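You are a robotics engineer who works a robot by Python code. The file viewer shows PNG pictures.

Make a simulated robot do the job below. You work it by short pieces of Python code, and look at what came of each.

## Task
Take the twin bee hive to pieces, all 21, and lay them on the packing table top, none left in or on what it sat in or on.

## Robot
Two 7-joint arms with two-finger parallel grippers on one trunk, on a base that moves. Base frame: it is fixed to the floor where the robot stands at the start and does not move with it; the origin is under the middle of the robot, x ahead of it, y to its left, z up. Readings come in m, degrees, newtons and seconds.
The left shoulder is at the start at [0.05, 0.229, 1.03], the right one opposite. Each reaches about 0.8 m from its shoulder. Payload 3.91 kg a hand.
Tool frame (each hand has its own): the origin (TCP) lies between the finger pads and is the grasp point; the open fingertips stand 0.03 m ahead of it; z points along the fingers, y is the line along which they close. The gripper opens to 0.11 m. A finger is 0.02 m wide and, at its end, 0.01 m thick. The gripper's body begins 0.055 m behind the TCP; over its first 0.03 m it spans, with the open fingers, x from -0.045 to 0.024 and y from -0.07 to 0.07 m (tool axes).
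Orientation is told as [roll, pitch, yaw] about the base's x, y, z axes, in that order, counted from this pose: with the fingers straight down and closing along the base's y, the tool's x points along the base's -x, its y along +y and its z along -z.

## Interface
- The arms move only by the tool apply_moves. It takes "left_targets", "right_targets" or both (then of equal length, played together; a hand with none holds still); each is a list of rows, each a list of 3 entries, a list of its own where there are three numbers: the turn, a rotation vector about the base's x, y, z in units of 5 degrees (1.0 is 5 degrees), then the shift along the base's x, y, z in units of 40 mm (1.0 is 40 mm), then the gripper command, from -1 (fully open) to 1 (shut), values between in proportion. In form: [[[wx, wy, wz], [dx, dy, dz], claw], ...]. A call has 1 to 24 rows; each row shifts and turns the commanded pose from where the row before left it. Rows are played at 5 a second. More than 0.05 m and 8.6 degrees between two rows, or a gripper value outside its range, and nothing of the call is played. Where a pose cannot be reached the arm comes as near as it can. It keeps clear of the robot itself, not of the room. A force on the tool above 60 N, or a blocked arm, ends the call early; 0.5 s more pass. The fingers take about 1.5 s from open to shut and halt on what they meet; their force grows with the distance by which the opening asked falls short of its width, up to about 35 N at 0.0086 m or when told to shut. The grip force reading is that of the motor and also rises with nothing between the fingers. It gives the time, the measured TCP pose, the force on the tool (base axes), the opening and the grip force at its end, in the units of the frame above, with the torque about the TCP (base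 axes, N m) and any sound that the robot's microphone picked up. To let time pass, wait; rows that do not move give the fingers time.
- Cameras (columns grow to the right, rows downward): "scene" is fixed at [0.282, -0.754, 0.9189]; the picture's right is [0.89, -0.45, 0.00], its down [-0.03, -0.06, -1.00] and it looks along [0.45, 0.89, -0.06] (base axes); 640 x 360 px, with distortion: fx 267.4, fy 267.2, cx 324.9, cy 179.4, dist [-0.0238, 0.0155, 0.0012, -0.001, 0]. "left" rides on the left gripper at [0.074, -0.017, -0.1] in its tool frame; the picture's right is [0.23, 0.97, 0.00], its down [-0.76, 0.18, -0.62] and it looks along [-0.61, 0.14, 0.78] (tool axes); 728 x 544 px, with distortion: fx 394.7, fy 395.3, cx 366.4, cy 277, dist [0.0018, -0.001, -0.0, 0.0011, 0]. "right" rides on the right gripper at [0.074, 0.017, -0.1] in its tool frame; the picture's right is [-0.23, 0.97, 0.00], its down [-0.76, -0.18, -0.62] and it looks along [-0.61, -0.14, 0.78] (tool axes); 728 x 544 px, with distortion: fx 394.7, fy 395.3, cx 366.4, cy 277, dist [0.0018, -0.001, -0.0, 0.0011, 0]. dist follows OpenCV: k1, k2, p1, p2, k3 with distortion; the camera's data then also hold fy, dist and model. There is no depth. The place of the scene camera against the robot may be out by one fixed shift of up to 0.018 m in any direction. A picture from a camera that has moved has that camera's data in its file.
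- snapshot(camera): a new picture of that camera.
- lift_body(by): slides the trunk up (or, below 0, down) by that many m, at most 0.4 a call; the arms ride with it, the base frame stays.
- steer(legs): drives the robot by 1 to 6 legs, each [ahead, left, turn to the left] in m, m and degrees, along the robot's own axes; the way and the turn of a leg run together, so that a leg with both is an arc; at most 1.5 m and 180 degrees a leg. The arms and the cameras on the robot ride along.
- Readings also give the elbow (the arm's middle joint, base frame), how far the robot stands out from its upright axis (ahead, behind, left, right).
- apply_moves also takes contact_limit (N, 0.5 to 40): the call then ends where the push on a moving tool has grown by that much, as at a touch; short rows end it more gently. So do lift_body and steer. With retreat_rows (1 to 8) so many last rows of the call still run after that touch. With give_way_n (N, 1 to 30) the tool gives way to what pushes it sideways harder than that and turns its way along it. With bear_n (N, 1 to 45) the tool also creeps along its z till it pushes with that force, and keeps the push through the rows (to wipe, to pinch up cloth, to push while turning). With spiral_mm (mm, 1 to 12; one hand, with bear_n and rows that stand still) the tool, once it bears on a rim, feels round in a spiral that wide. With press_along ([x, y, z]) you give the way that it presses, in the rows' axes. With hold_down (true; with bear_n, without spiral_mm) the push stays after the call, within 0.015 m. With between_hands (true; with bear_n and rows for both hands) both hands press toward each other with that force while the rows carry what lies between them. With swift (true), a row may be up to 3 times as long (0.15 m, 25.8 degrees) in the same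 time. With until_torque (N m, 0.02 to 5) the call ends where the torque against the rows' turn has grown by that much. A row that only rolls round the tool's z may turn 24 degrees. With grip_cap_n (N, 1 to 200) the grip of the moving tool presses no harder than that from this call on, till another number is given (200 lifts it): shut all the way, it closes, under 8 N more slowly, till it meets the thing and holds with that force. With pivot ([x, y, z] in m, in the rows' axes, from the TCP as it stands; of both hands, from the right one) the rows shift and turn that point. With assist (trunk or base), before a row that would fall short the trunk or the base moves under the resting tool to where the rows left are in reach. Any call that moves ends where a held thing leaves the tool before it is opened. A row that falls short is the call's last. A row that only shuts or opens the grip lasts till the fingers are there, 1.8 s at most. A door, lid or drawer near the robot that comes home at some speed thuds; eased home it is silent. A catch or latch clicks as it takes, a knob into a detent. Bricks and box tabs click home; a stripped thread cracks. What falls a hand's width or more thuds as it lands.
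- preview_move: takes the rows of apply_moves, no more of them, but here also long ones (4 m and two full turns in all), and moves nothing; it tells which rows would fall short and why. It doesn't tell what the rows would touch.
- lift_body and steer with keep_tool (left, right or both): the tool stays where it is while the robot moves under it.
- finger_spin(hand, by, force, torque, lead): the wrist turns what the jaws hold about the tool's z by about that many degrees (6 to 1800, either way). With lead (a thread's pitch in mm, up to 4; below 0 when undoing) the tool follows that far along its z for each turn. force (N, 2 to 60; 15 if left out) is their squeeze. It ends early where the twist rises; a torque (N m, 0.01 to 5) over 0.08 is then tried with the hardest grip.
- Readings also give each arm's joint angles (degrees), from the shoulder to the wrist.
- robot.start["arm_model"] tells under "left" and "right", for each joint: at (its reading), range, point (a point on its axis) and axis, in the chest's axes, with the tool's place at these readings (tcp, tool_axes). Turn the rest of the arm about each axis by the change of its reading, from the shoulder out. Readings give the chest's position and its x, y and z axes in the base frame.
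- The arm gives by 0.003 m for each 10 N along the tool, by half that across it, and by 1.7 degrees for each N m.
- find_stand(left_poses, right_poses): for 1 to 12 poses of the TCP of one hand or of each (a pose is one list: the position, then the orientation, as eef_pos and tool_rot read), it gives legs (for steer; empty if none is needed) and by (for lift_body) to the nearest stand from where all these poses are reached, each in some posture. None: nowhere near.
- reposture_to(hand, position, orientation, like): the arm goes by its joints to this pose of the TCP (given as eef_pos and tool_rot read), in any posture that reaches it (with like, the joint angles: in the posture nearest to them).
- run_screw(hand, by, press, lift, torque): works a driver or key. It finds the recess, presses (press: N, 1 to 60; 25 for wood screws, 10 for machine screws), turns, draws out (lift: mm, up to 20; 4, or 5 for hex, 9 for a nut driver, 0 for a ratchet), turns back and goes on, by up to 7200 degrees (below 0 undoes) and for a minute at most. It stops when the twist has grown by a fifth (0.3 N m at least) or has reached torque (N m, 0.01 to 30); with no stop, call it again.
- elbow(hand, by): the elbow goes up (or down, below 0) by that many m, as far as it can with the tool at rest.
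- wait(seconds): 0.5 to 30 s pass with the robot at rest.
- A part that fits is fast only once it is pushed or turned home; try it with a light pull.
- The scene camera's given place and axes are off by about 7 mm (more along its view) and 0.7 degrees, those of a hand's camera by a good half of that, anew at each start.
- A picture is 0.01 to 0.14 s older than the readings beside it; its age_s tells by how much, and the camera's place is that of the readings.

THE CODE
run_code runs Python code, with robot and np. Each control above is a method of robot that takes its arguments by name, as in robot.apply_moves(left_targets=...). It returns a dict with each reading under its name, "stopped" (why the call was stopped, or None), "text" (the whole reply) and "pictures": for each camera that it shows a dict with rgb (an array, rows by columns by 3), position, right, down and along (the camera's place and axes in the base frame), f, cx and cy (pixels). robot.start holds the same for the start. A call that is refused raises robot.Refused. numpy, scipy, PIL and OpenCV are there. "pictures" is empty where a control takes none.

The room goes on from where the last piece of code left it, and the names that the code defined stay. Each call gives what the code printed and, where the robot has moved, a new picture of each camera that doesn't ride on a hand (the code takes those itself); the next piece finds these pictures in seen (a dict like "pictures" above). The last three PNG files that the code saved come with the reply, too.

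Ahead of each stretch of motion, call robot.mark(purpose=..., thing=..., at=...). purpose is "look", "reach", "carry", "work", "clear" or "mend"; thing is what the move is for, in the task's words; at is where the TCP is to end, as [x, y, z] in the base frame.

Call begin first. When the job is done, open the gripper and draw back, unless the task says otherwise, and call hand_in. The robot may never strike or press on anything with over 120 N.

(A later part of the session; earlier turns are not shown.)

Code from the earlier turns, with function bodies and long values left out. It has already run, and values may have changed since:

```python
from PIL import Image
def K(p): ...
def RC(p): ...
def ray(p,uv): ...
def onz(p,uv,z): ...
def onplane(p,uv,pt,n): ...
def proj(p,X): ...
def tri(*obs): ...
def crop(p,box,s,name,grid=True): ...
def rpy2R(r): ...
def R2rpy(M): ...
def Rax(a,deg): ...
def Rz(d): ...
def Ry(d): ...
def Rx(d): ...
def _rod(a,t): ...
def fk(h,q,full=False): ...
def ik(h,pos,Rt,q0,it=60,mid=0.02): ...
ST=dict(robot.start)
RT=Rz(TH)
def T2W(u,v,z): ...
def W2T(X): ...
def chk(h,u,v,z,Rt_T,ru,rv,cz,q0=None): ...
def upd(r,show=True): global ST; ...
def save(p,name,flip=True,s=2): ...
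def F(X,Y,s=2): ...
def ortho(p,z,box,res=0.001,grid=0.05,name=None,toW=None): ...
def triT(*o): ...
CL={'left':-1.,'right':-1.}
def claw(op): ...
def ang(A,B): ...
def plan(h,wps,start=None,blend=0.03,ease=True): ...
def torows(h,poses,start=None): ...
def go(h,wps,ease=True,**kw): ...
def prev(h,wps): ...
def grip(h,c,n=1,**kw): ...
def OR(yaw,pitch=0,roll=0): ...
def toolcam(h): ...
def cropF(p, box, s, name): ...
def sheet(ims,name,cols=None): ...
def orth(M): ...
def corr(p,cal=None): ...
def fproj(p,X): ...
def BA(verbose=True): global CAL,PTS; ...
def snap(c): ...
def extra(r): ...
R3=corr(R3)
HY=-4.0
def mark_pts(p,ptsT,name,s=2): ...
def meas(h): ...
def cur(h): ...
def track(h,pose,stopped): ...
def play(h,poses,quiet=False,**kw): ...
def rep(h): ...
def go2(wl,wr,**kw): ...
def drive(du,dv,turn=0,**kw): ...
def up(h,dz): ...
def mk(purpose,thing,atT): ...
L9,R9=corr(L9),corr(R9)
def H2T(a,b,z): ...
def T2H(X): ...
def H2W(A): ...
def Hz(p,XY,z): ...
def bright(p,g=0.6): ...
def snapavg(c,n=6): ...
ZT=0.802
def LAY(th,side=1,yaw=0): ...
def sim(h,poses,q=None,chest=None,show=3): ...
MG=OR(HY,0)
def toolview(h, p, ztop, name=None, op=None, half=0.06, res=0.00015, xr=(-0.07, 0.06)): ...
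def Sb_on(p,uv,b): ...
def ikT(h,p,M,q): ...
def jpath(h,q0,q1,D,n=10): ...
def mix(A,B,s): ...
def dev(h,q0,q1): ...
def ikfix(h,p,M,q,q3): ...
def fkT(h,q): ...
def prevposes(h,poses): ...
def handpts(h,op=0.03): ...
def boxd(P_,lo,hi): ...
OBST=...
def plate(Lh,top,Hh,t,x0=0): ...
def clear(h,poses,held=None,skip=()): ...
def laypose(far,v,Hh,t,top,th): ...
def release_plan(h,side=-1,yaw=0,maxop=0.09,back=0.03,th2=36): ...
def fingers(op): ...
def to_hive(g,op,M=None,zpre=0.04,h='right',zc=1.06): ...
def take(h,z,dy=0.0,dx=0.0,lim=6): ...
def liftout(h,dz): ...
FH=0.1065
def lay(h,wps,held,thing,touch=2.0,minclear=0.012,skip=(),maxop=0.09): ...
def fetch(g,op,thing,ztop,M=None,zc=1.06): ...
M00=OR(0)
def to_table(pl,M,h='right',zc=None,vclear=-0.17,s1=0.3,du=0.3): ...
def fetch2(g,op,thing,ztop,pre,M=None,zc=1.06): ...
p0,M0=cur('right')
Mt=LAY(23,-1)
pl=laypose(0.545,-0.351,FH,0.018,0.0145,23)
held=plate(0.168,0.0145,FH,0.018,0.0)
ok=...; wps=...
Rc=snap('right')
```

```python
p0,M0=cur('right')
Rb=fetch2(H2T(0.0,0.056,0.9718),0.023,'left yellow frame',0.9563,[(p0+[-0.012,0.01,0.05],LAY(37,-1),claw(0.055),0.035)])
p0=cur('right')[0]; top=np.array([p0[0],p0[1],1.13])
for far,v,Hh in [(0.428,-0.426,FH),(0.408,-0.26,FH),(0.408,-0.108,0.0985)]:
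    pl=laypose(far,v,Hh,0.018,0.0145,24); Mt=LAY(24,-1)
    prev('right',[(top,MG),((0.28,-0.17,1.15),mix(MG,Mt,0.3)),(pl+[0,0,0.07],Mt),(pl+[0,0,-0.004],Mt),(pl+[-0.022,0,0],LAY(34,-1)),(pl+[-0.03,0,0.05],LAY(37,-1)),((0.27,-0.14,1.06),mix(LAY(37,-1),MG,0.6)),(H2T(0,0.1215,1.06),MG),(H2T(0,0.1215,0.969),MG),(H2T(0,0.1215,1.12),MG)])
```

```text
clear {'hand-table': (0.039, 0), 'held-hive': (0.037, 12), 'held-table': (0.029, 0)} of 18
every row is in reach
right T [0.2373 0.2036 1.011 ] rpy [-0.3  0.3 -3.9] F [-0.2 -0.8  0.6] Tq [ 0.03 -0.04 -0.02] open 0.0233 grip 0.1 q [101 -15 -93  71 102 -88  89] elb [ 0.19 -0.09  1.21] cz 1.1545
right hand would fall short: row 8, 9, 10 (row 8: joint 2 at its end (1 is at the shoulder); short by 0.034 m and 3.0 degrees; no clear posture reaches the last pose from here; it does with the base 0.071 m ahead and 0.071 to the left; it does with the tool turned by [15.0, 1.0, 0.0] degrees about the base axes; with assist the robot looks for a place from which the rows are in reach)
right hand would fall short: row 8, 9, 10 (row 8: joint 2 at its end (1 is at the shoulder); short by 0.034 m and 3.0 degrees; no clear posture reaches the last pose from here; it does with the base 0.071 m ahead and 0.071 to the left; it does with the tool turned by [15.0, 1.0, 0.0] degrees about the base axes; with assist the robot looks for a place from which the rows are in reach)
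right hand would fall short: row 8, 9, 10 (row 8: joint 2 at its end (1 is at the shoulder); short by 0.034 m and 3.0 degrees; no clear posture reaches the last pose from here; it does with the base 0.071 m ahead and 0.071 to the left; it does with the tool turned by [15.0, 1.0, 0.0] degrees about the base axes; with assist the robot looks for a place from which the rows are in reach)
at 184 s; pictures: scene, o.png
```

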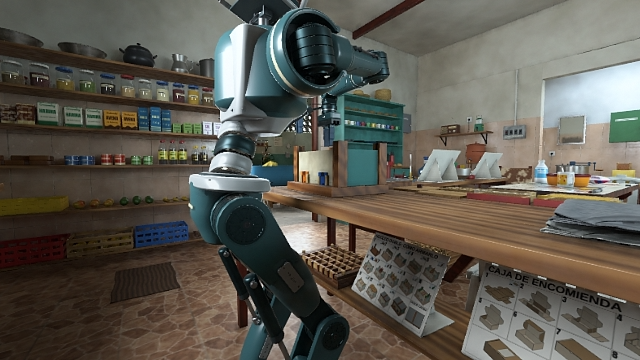

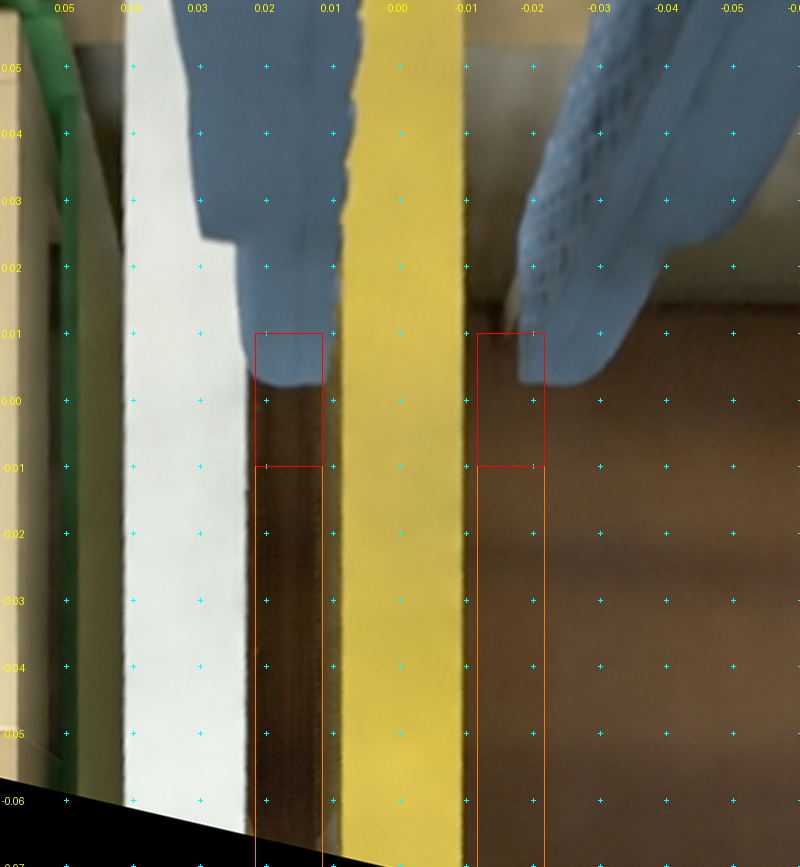

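```python
Mt=LAY(24,-1); pl=laypose(0.427,-0.425,FH,0.018,0.0145,24); held=plate(0.168,0.0145,FH,0.018,0.0)
if take('right',0.9718,-0.0006):
    mk('carry','left yellow frame',pl)
    go('right',liftout('right',0.158))
    wps=to_table(pl,Mt,zc=cur('right')[0][2]+0.02,s1=0.3,du=0.6)
    ok=lay('right',wps,held,'left yellow frame')
    if ok:
        op,w=release_plan('right',th2=34,back=0.027); go('right',w)
Rc=snap('right');Image.fromarray(np.rot90(Rc['rgb'],-1)).save('r.png');ortho(Rc,ZT,(0.26,0.60,-0.6,-0.1),res=0.0005,grid=0.02,name='a.png')
```

```text
right T [0.2376 0.2011 0.9713] rpy [-0.2  0.2 -3.9] F [-1.1  0.8 -0.1] Tq [0.03 0.04 0.02] open 0.0176 grip 35.1 q [ 97 -16 -97  72 100 -84  90] elb [ 0.19 -0.1   1.19] cz 1.1564
right T [0.2372 0.2003 1.1302] rpy [-0.2  0.3 -3.9] F [-0.5  0.8 -1.4] Tq [-0.01 -0.02  0.04] open 0.0176 grip 35.1 q [ 111  -16  -83   63  108 -100   86] elb [ 0.18 -0.09  1.26] cz 1.1564
clear {'hand-cloth': (0.026, 22), 'hand-table': (0.022, 22), 'held-hive': (0.022, 2), 'held-cloth': (0.019, 22), 'held-table': (0.006, 22)} of 23
every row is in reach
right T [ 0.3199 -0.4248  0.8648] rpy [-66.1  -0.3  90.2] F [ 0.4 -0.1 -2.4] Tq [ 0.02  0.16 -0.02] open 0.0176 grip 34.8 q [  95   87 -136  107  -46  -25   44] elb [-0.07 -0.5   1.14] cz 1.1488
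STOPPED stopped in row 4 (right hand): the force on the tool changed by as much as was asked; the 
right T [ 0.3199 -0.4251  0.8556] rpy [-66.2  -0.3  90.4] F [-0.   0.6 -1. ] Tq [-0.08  0.03  0.04] open 0.0176 grip 35.1 q [  93   86 -137  106  -48  -27   48] elb [-0.06 -0.5   1.14] cz 1.1488
right T [ 0.3201 -0.4251  0.8552] rpy [-66.2  -0.2  89.8] F [-0.5 -1.  -1.3] Tq [-0.01 -0.01  0.05] open 0.0652 grip 0.7 q [  93   86 -137  106  -47  -28   47] elb [-0.06 -0.5   1.14] cz 1.1488
right T [ 0.3032 -0.4247  0.8593] rpy [-55.9  -0.1  90.2] F [-0.4  1.1  0.1] Tq [ 0.    0.02 -0.04] open 0.0651 grip 0.0 q [  98   91 -134  110   -7  -19    5] elb [-0.09 -0.5   1.13] cz 1.1488
at 198 s; pictures: scene, r.png, a.png
```

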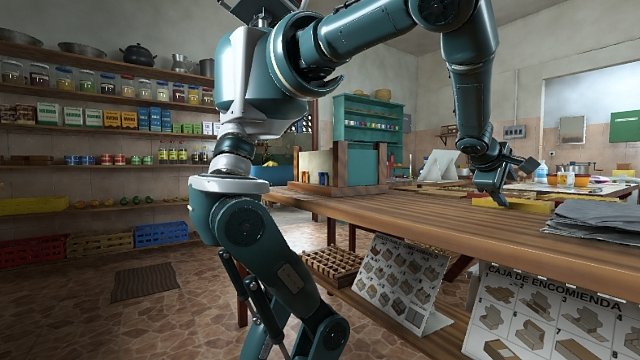

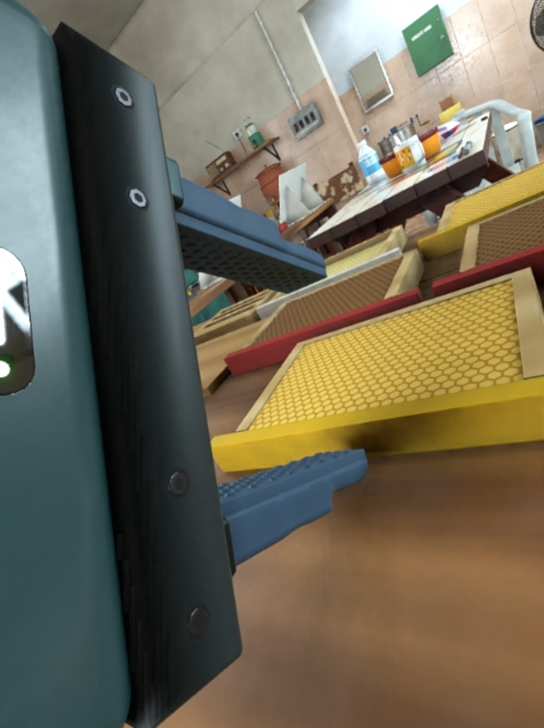

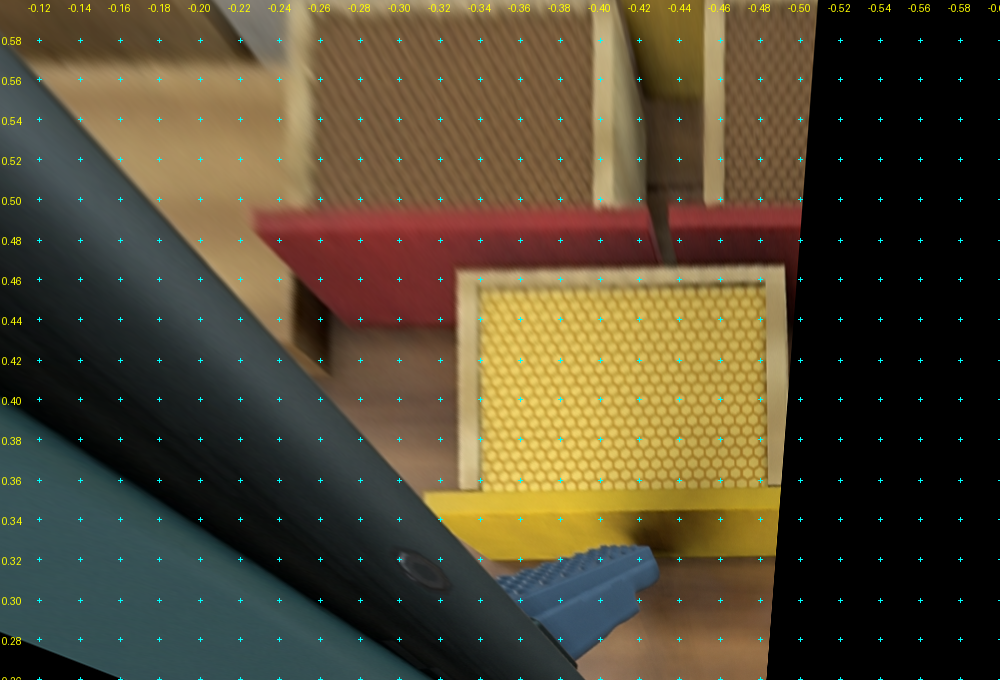

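```python
p0,M0=cur('right'); g=H2T(0,0.089,0.9718); c=claw(0.023)
wps=[(p0+[-0.01,0.015,0.05],LAY(35,-1),claw(0.055),0.035),((0.30,-0.30,0.99),LAY(45,-1),claw(0.04)),((0.27,-0.13,1.06),mix(LAY(45,-1),MG,0.6),c),((0.243,0.15,1.06),MG,c)]
clear('right',plan('right',wps),fingers(0.03))
r=prev('right',wps+[((0.33,-0.14,1.1),mix(MG,LAY(23,-1),0.3)),((0.44,-0.16,0.87),LAY(23,-1))])
if 'every row' in r['text']:
    mk('reach','left white frame',g)
    go('right',wps); drive(0.0,0.08)
    go('right',[(g+[0,0,0.04],MG,c,0.025)])
    Rb=snap('right'); toolview('right',Rb,0.9563,'o.png')
```

```text
clear {'hand-cloth': (0.047, 0), 'hand-table': (0.041, 0), 'held-hive': (0.039, 15), 'held-table': (0.03, 0)} of 21
every row is in reach
right T [0.2409 0.1486 1.0599] rpy [ 0.   0.7 -4. ] F [-0.3 -0.1  0.2] Tq [0.02 0.04 0.  ] open 0.0238 grip 0.1 q [102  -5 -85  80 102 -96  90] elb [ 0.2  -0.15  1.22] cz 1.1516
t 204.1 stopped: None
robot [-0.143  0.119  1.15 ] [0.4298, 0.0913, 8.8]
right T [0.2399 0.2307 1.0137] rpy [ 0.2 -0.1 -4. ] F [ 0.7 -0.2 -0.6] Tq [-0.01  0.01 -0.01] open 0.0238 grip 0.2 q [ 98  -5 -89  84  97 -91  92] elb [ 0.21 -0.07  1.19] cz 1.1511
at 205 s; pictures: scene, o.png
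```

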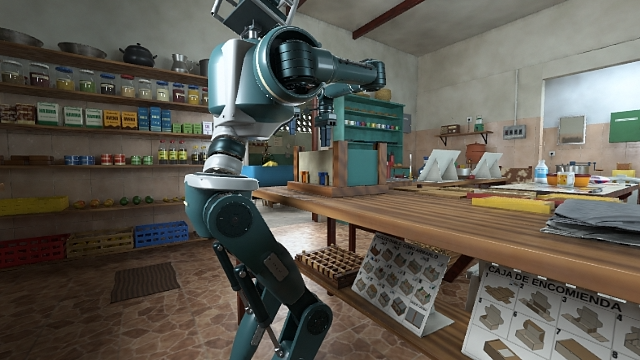

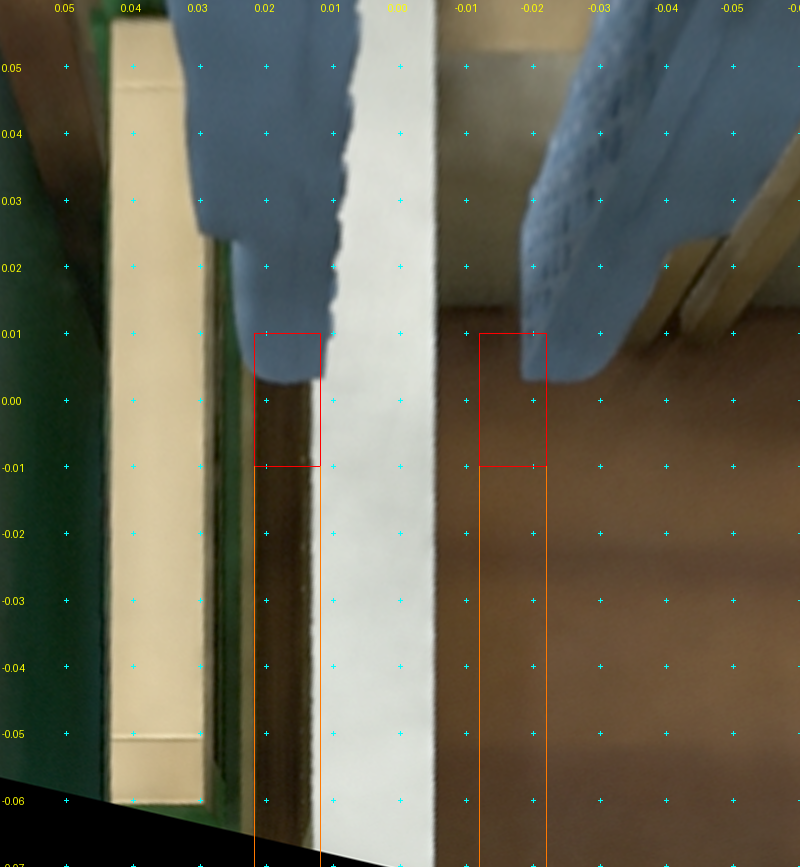

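```python
Mt=LAY(23,-1); pl=laypose(0.405,-0.259,FH,0.018,0.0145,23)
if take('right',0.9718,0.004):
    mk('carry','left white frame',pl)
    go('right',liftout('right',0.158))
    wps=to_table(pl,Mt,zc=cur('right')[0][2]+0.02,s1=0.3,du=0.9,vclear=-0.15)
    ok=lay('right',wps,held,'left white frame')
    if ok:
        op,w=release_plan('right',th2=34,back=0.027); go('right',w)
Rc=snap('right');Image.fromarray(np.rot90(Rc['rgb'],-1)).save('r.png');ortho(Rc,ZT,(0.26,0.60,-0.45,0.05),res=0.0005,grid=0.02,name='a.png')
```

```text
right T [0.2395 0.2361 0.9711] rpy [ 0.1  0.  -4.1] F [ 0.  -1.8 -0.1] Tq [-0.04 -0.    0.02] open 0.0169 grip 35.2 q [ 94  -6 -92  83  94 -88  92] elb [ 0.21 -0.07  1.17] cz 1.1511
right T [0.24   0.2366 1.13  ] rpy [ 0.2  0.  -4. ] F [ 0.2 -0.3 -1. ] Tq [ 0.01  0.02 -0.03] open 0.0168 grip 35.0 q [ 109   -8  -80   74  106 -102   88] elb [ 0.19 -0.06  1.25] cz 1.15
clear {'hand-table': (0.019, 23), 'held-hive': (0.021, 2), 'held-table': (0.006, 23)} of 24
every row is in reach
right T [ 0.2962 -0.2599  0.8626] rpy [-66.8   0.2  89.9] F [ 0.3 -0.   0.3] Tq [-0.02  0.05  0.01] open 0.0168 grip 35.4 q [  80   83 -126  121  -34  -43   30] elb [-0.05 -0.42  1.13] cz 1.1488
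STOPPED stopped in row 4 (right hand): the force on the tool changed by as much as was asked; the 
right T [ 0.2954 -0.2587  0.8532] rpy [-67.2   0.1  89.9] F [0.6 0.1 0.2] Tq [-0.01 -0.04 -0.01] open 0.0168 grip 35.1 q [  78   81 -126  119  -37  -44   33] elb [-0.04 -0.42  1.12] cz 1.1488
right T [ 0.2954 -0.2587  0.8532] rpy [-67.2   0.   89.9] F [ 0.3 -1.5 -0.3] Tq [0.01 0.01 0.02] open 0.0604 grip 0.2 q [  78   81 -126  119  -37  -44   33] elb [-0.04 -0.42  1.12] cz 1.1488
right T [ 0.2782 -0.2601  0.8554] rpy [-55.8   0.1  89.8] F [ 0.2 -0.8 -0.7] Tq [-0.01  0.01  0.01] open 0.0602 grip 0.0 q [  84   86 -125  124  -12  -37   11] elb [-0.07 -0.42  1.13] cz 1.1488
at 219 s; pictures: scene, r.png, a.png
```

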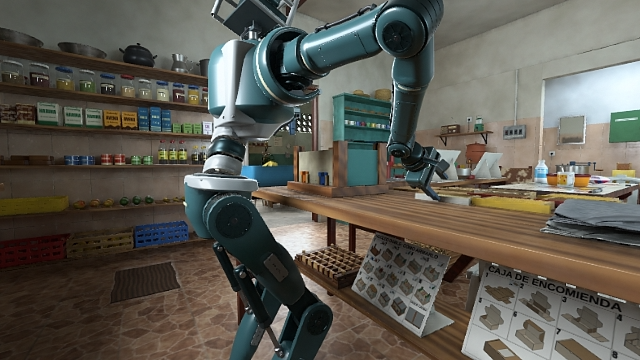

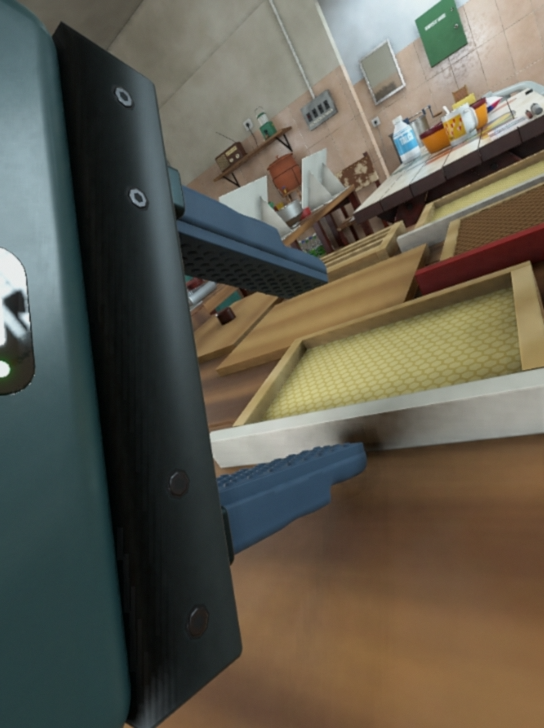

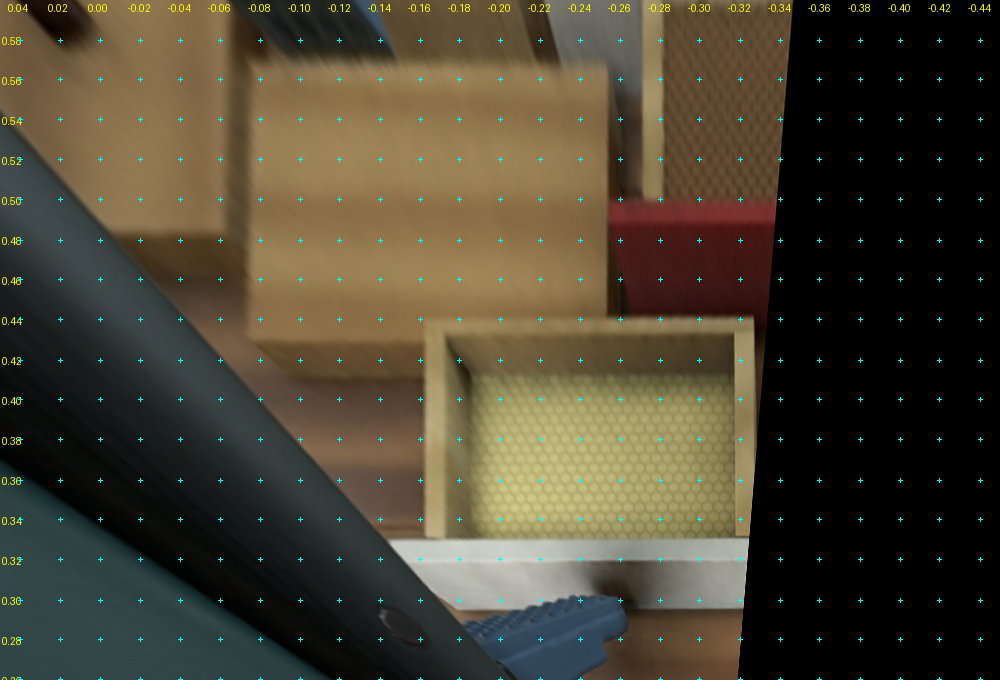

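```python
p0,M0=cur('right')
Rb=fetch2(H2T(-0.012,0.1218,0.969),0.024,'ladder of the left feeder',0.955,[(p0+[-0.01,0.005,0.05],LAY(38,-1),claw(0.05),0.035),((0.27,-0.23,1.0),mix(LAY(38,-1),MG,0.25),claw(0.04))])
R9=corr(R9); ortho(R9,0.834,(0.05,0.4,-0.15,0.05),res=0.0004,grid=0.02,name='a.png'); ortho(corr(R3),0.834,(0.2,0.45,-0.15,0.05),res=0.0004,grid=0.02,name='b.png')
```

```text
clear {'hand-table': (0.039, 0), 'held-hive': (0.039, 14), 'held-table': (0.027, 0)} of 21
every row is in reach
right T [0.2323 0.2667 1.0079] rpy [ 0.2 -0.1 -4. ] F [0.1 0.5 0.6] Tq [-0.01  0.02 -0.01] open 0.0238 grip 0.1 q [100 -12 -91  77 100 -89  92] elb [ 0.2  -0.03  1.2 ] cz 1.1483
at 224 s; pictures: scene, o.png, a.png, b.png
```

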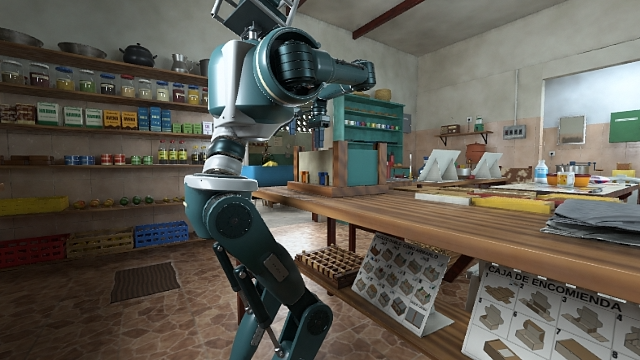

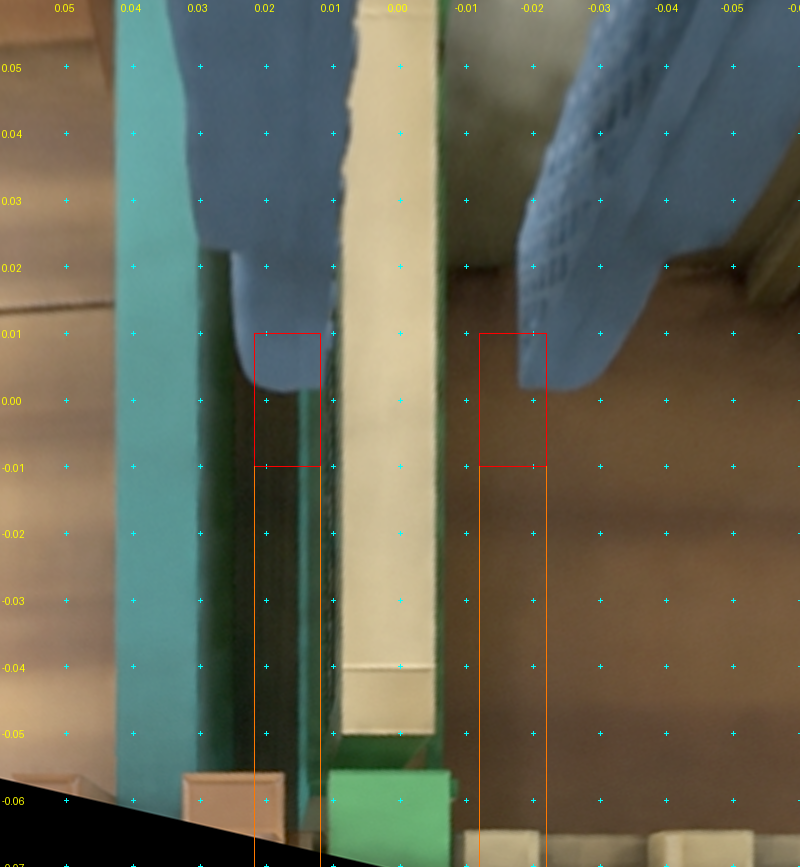

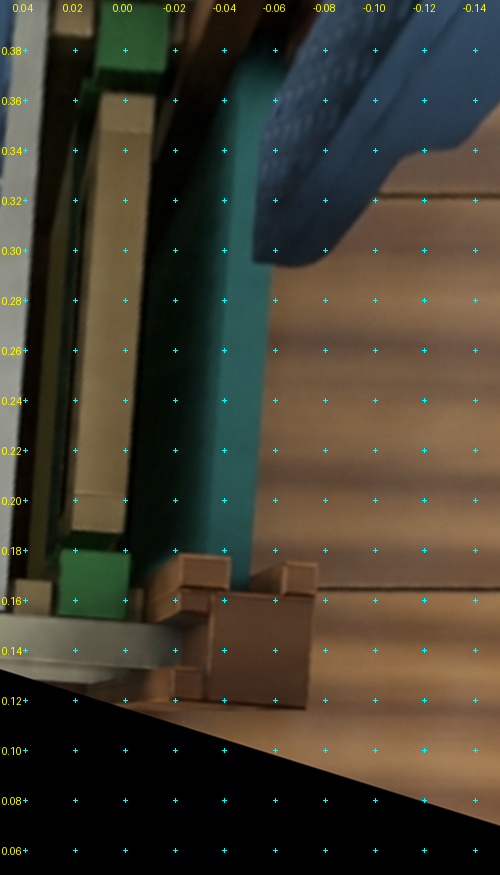

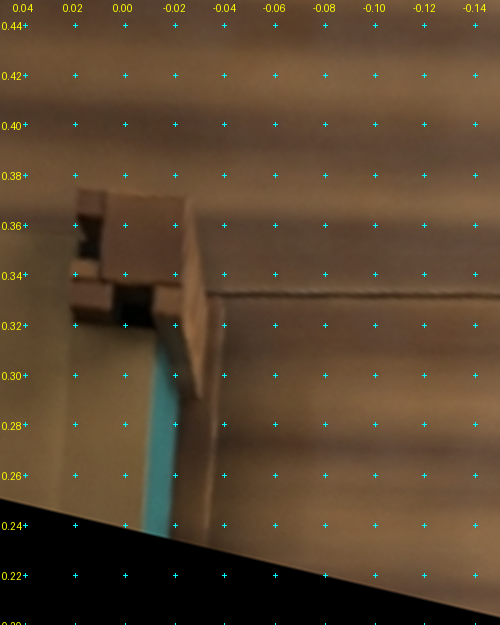

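```python
Mt=LAY(24,-1); pl=laypose(0.404,-0.119,0.0985,0.014,0.0144,24); held=plate(0.12,0.0144,0.0985,0.014,-0.009)
OBST['base']=('H',(-0.133,-0.178,0.8),(0.112,0.178,0.835))
if take('right',0.969,0.0016):
    mk('carry','ladder of the left feeder',pl)
    go('right',liftout('right',0.152))
    wps=[((0.30,-0.10,1.135),mix(MG,Mt,0.35),1),(pl+[-0.005,-0.025,0.11],Mt,1),(pl+[-0.002,-0.003,0.04],Mt,1,0.035),(pl+[0,0,0.006],Mt,1,0.02)]
    clear('right',plan('right',wps),held); prev('right',wps+[(pl-[0,0,0.005],Mt)]); q=sim('right',plan('right',wps),show=4)
    ch=W2T(ST['chest position']); Mc=RT.T@np.array(ST['chest axes']).T; print((fk('right',q,True)[2]@Mc.T+ch).round(3))
```

```text
right T [0.2315 0.2693 0.9689] rpy [ 0.3 -0.1 -4. ] F [-0.6 -1.3  0. ] Tq [-0.07  0.02  0.01] open 0.0127 grip 34.6 q [ 96 -12 -94  77  97 -86  92] elb [ 0.2  -0.03  1.18] cz 1.1483
right T [0.2292 0.2691 1.1211] rpy [ 0.3 -0.1 -4. ] F [ 0.   0.3 -0.2] Tq [ 0.03  0.02 -0.01] open 0.0127 grip 35.2 q [ 110  -14  -82   69  108 -100   89] elb [ 0.18 -0.02  1.25] cz 1.1472
clear {'hand-hive': (0.036, 15), 'hand-base': (0.041, 23), 'hand-table': (0.017, 23), 'held-hive': (0.018, 23), 'held-base': (0.011, 23), 'held-table': (0.006, 23)} of 24
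every row is in reach
0 [0.233 0.255 1.122] [ 111.  -11.  -82.   72.  108. -100.   88.] dq 3.0 0.0 elb [ 0.19 -0.04  1.26]
4 [0.263 0.099 1.127] [ 114.   14.  -86.   96.  104. -103.   73.] dq 6.0 0.0 elb [ 0.18 -0.17  1.27]
8 [ 0.293 -0.063  1.134] [ 117.   40.  -91.  112.   93. -103.   46.] dq 8.0 0.0 elb [ 0.13 -0.3   1.26]
12 [ 0.3   -0.114  1.079] [ 114.   53. -100.  130.   68.  -93.   29.] dq 8.0 0.0 elb [ 0.09 -0.35  1.23]
16 [ 0.299 -0.133  1.007] [ 103.   65. -114.  141.   25.  -79.   16.] dq 12.0 0.0 elb [ 0.05 -0.39  1.17]
20 [ 0.301 -0.127  0.911] [  83.   64. -122.  134.  -13.  -69.   18.] dq 6.0 0.0 elb [ 0.05 -0.39  1.12]
23 [ 0.304 -0.119  0.86 ] [  74.   59. -121.  127.  -20.  -70.   23.] dq 2.0 0.0 elb [ 0.07 -0.37  1.09]
[[-0.094 -0.047  1.147]
 [-0.095 -0.112  1.147]
 [-0.05  -0.192  1.134]
 [ 0.066 -0.371  1.089]
 [ 0.096 -0.296  1.033]
 [ 0.13  -0.119  0.938]
 [ 0.18  -0.119  0.915]]
at 229 s; pictures: scene
```

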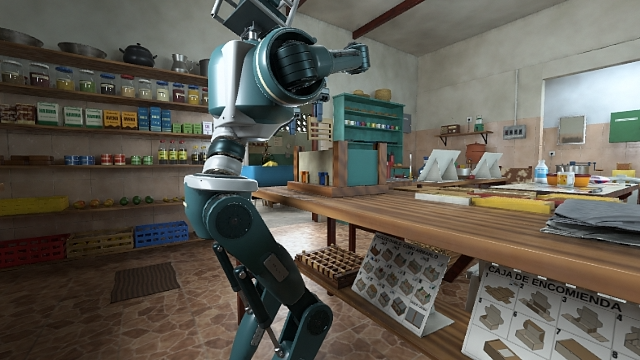

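```python
ok=lay('right',wps,held,'ladder of the left feeder')
if ok:
    op,w=release_plan('right',th2=34,back=0.028); go('right',w)
Rc=snap('right');Image.fromarray(np.rot90(Rc['rgb'],-1)).save('r.png');crop(snap('scene'),(340,130,640,250),4.5,'s.png')
```

```text
clear {'hand-hive': (0.036, 15), 'hand-base': (0.041, 23), 'hand-table': (0.017, 23), 'held-hive': (0.018, 23), 'held-base': (0.011, 23), 'held-table': (0.006, 23)} of 24
every row is in reach
right T [ 0.3067 -0.1193  0.8592] rpy [-66.2   0.1  90. ] F [ 0.3 -0.5 -0.2] Tq [ 0.02  0.04 -0.02] open 0.0127 grip 35.3 q [  77   58 -124  126  -19  -70   25] elb [ 0.07 -0.37  1.1 ] cz 1.1488
STOPPED stopped in row 4 (right hand): the force on the tool changed by as much as was asked; the 
right T [ 0.3065 -0.1184  0.8516] rpy [-66.4   0.1  90. ] F [ 0.8 -0.2  0.4] Tq [-0.02 -0.05 -0.04] open 0.0127 grip 34.9 q [  74   58 -122  125  -21  -70   24] elb [ 0.07 -0.37  1.08] cz 1.1475
right T [ 0.3065 -0.1185  0.8516] rpy [-66.4   0.1  90. ] F [-0.5 -0.5 -0.6] Tq [-0.01  0.03  0.02] open 0.0561 grip 0.1 q [  74   58 -122  125  -21  -70   24] elb [ 0.07 -0.37  1.08] cz 1.1475
right T [ 0.2859 -0.1187  0.8546] rpy [-55.8  -0.1  90. ] F [ 0.5 -1.1  0.8] Tq [-0.02 -0.02 -0.01] open 0.0561 grip 0.1 q [  78   60 -121  130   -6  -67   17] elb [ 0.06 -0.37  1.11] cz 1.1475
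at 238 s; pictures: scene, r.png, s.png
```

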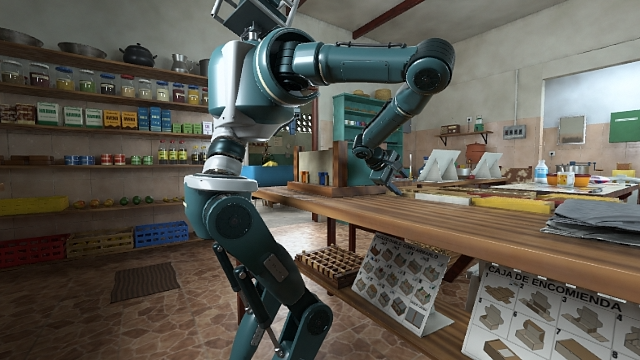

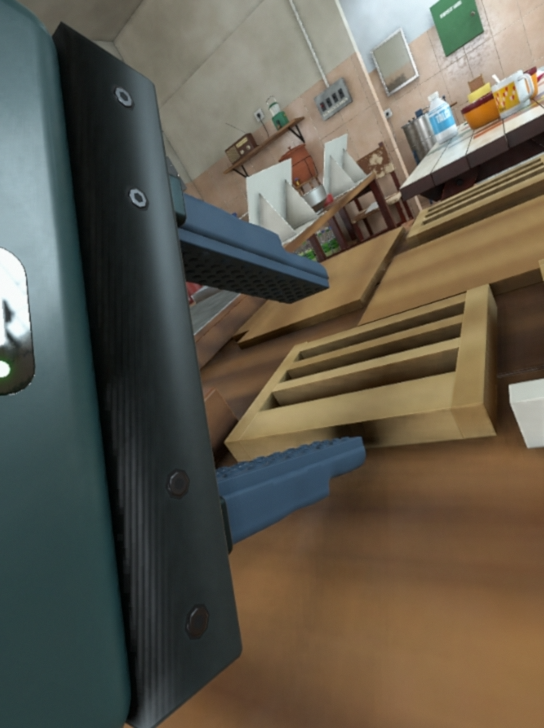

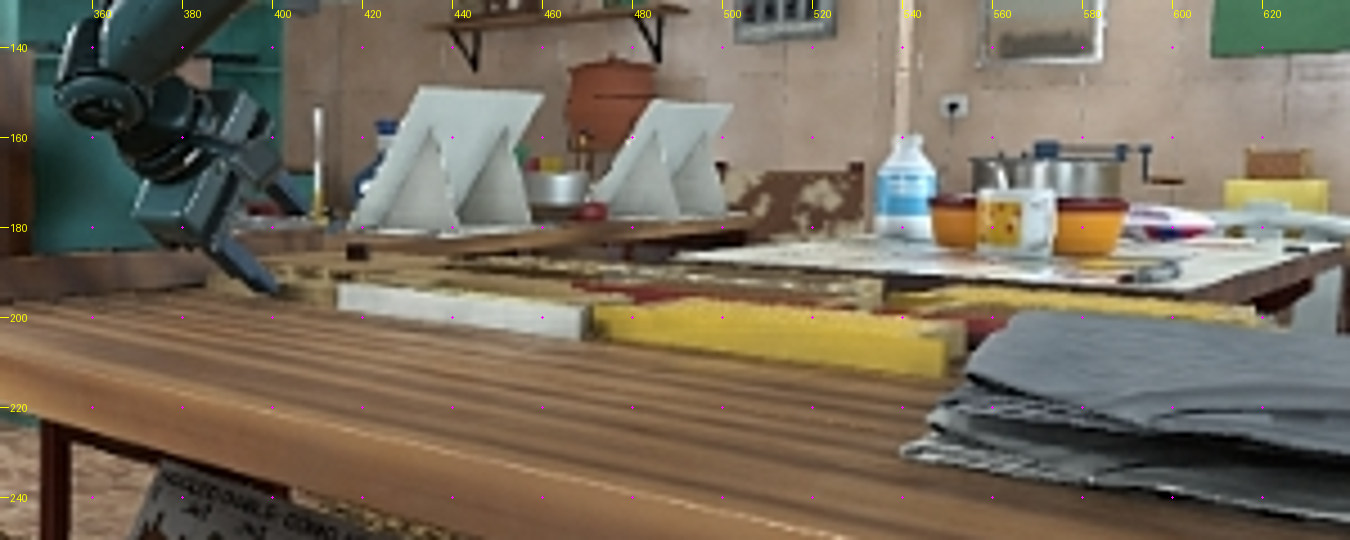

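```python
p0,M0=cur('right'); MW=OR(HY+90)
wr=[(p0+[-0.005,-0.015,0.05],LAY(38,-1),claw(0.05),0.035),((0.30,-0.15,1.0),mix(LAY(38,-1),MW,0.6),claw(0.04)),((0.38,-0.12,1.06),MW,claw(0.036))]
g=H2T(0,0.1115,0.948)
wl=[(g+[0,0.03,0.125],MG,claw(0.012)),(g+[0,0,0.055],MG,claw(0.012),0.03)]
clear('right',plan('right',wr),fingers(0.04)); prev('right',wr); prev('left',wl+[(g,MG),(g+[0,0,0.16],MG)])
mk('reach','left feeder',g)
go2(wl,wr)
Lb=snap('left');toolview('left',Lb,0.933,'o.png');save(Lb,'l.png');Rb=snap('right');save(Rb,'r.png')
```

```text
clear {'hand-hive': (0.047, 0), 'hand-base': (0.046, 0), 'hand-table': (0.038, 0), 'held-table': (0.022, 0)} of 10
every row is in reach
every row is in reach
left T [0.2407 0.257  1.0024] rpy [ 0.  -0.1 -4.2] F [ 0.8 -0.2 -0.1] Tq [0.   0.03 0.03] open 0.0111 grip 0.0 q [ 117   41 -113  119  -74   77 -111] elb [0.14 0.53 1.25] cz 1.1476
right T [ 0.38   -0.1198  1.06  ] rpy [ 0.4 -0.3 86. ] F [ 0.  -0.5 -0.4] Tq [ 0.01 -0.    0.01] open 0.0361 grip 0.0 q [ 112   39 -106   82  107  -91  -46] elb [ 0.14 -0.3   1.24] cz 1.1476
at 241 s; pictures: scene, o.png, l.png, r.png
```

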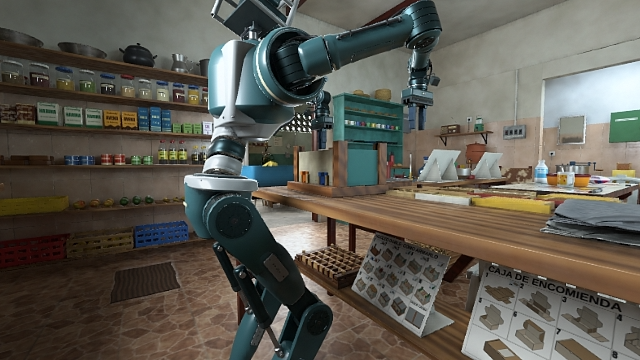

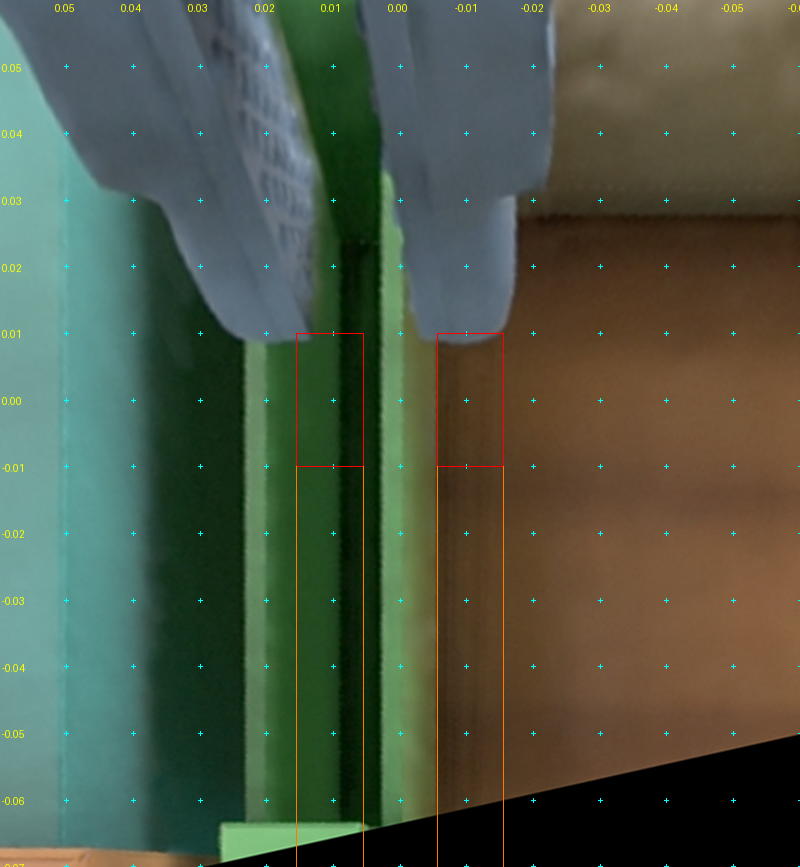

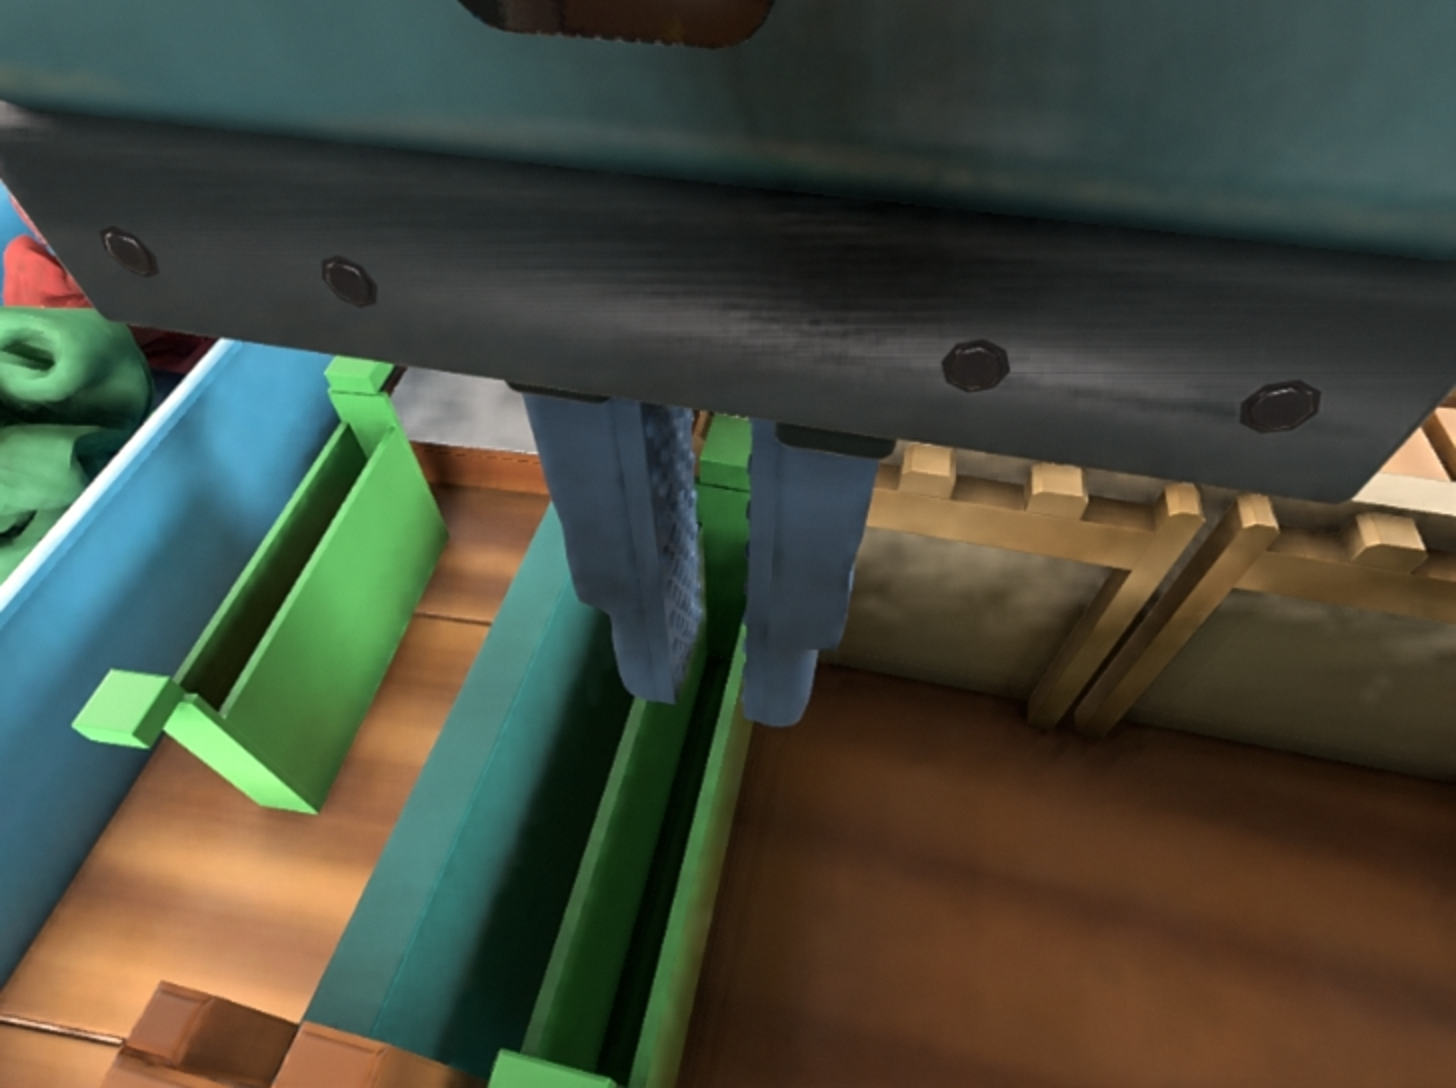

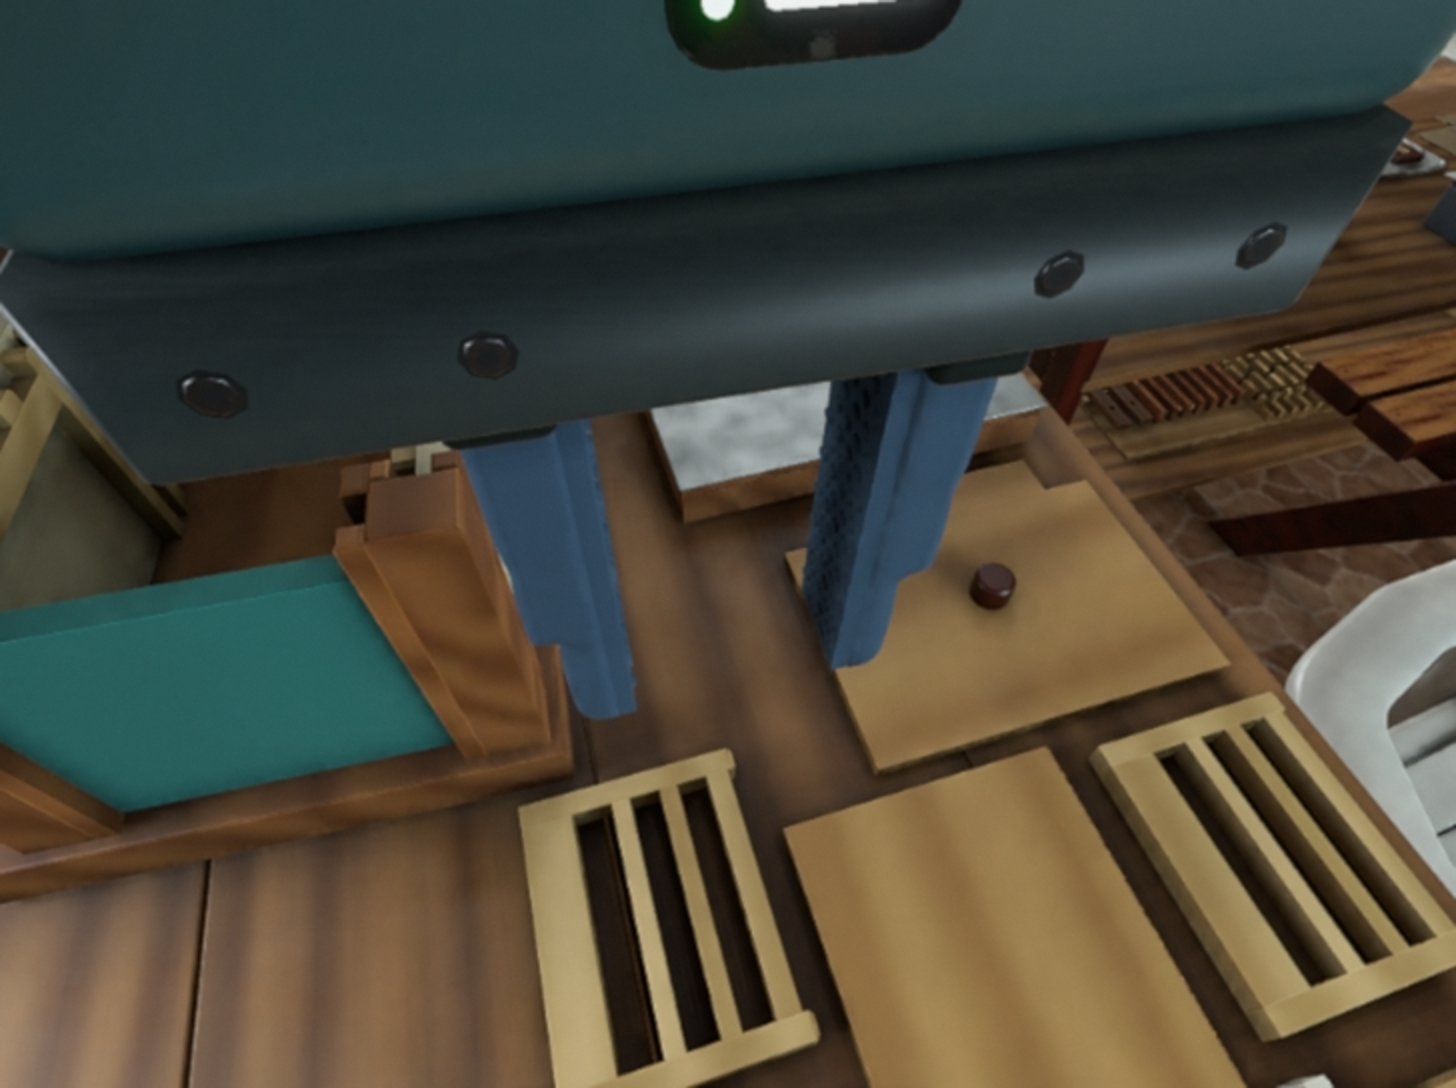

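```python
if take('left',0.948,0.0011):
    mk('carry','left feeder',(0.135,0.418,0.895))
    go('left',liftout('left',0.158))
    drive(-0.125,0.082,0.4)
    rep('left');rep('right')
    wl=[((0.135,0.418,1.09),M00,1),((0.135,0.418,0.912),M00,1,0.035)]
    clear('left',plan('left',wl),plate(0.168,-0.008,0.102,0.024)+[0,0.0105,0]); prev('left',wl+[((0.135,0.418,0.89),M00)])
Lb=snap('left');save(Lb,'l.png',s=1.5);Rb=snap('right');save(Rb,'r.png',s=1.5)
```

```text
left T [0.2404 0.2572 0.9467] rpy [ 0.  -0.1 -4.2] F [-0.6 -0.3  0.6] Tq [0.02 0.01 0.01] open 0.0022 grip 34.8 q [ 111   40 -116  120  -82   72 -109] elb [0.15 0.53 1.23] cz 1.1476
left T [0.2399 0.2568 1.1064] rpy [-0.1 -0.1 -4.3] F [ 0.1  0.2 -1.7] Tq [ 0.01  0.02 -0.02] open 0.0022 grip 35.4 q [ 126   41 -104  112  -61   90 -116] elb [0.11 0.53 1.29] cz 1.1478
t 247.8 stopped: None
robot [-0.27   0.201  1.146] [0.2932, 0.1579, 8.8]
left T [0.1137 0.3419 1.1065] rpy [-0.1 -0.1 -4. ] F [-0.2  0.  -0.9] Tq [-0.04  0.01  0.02] open 0.0022 grip 34.9 q [ 126   41 -104  112  -61   90 -116] elb [-0.02  0.62  1.29] cz 1.1461
right T [ 0.2538 -0.034   1.0597] rpy [ 0.1 -0.1 86.5] F [-0.  -0.1  0.1] Tq [-0.01  0.    0.01] open 0.0361 grip 0.1 q [ 112   39 -106   82  107  -91  -46] elb [ 0.01 -0.21  1.24] cz 1.1461
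clear {'hand-hive': (0.025, 7), 'hand-bin': (0.052, 8), 'held-hive': (0.037, 0), 'held-bin': (0.031, 5), 'held-table': (0.016, 8)} of 9
every row is in reach
at 248 s; pictures: scene, l.png, r.png
```

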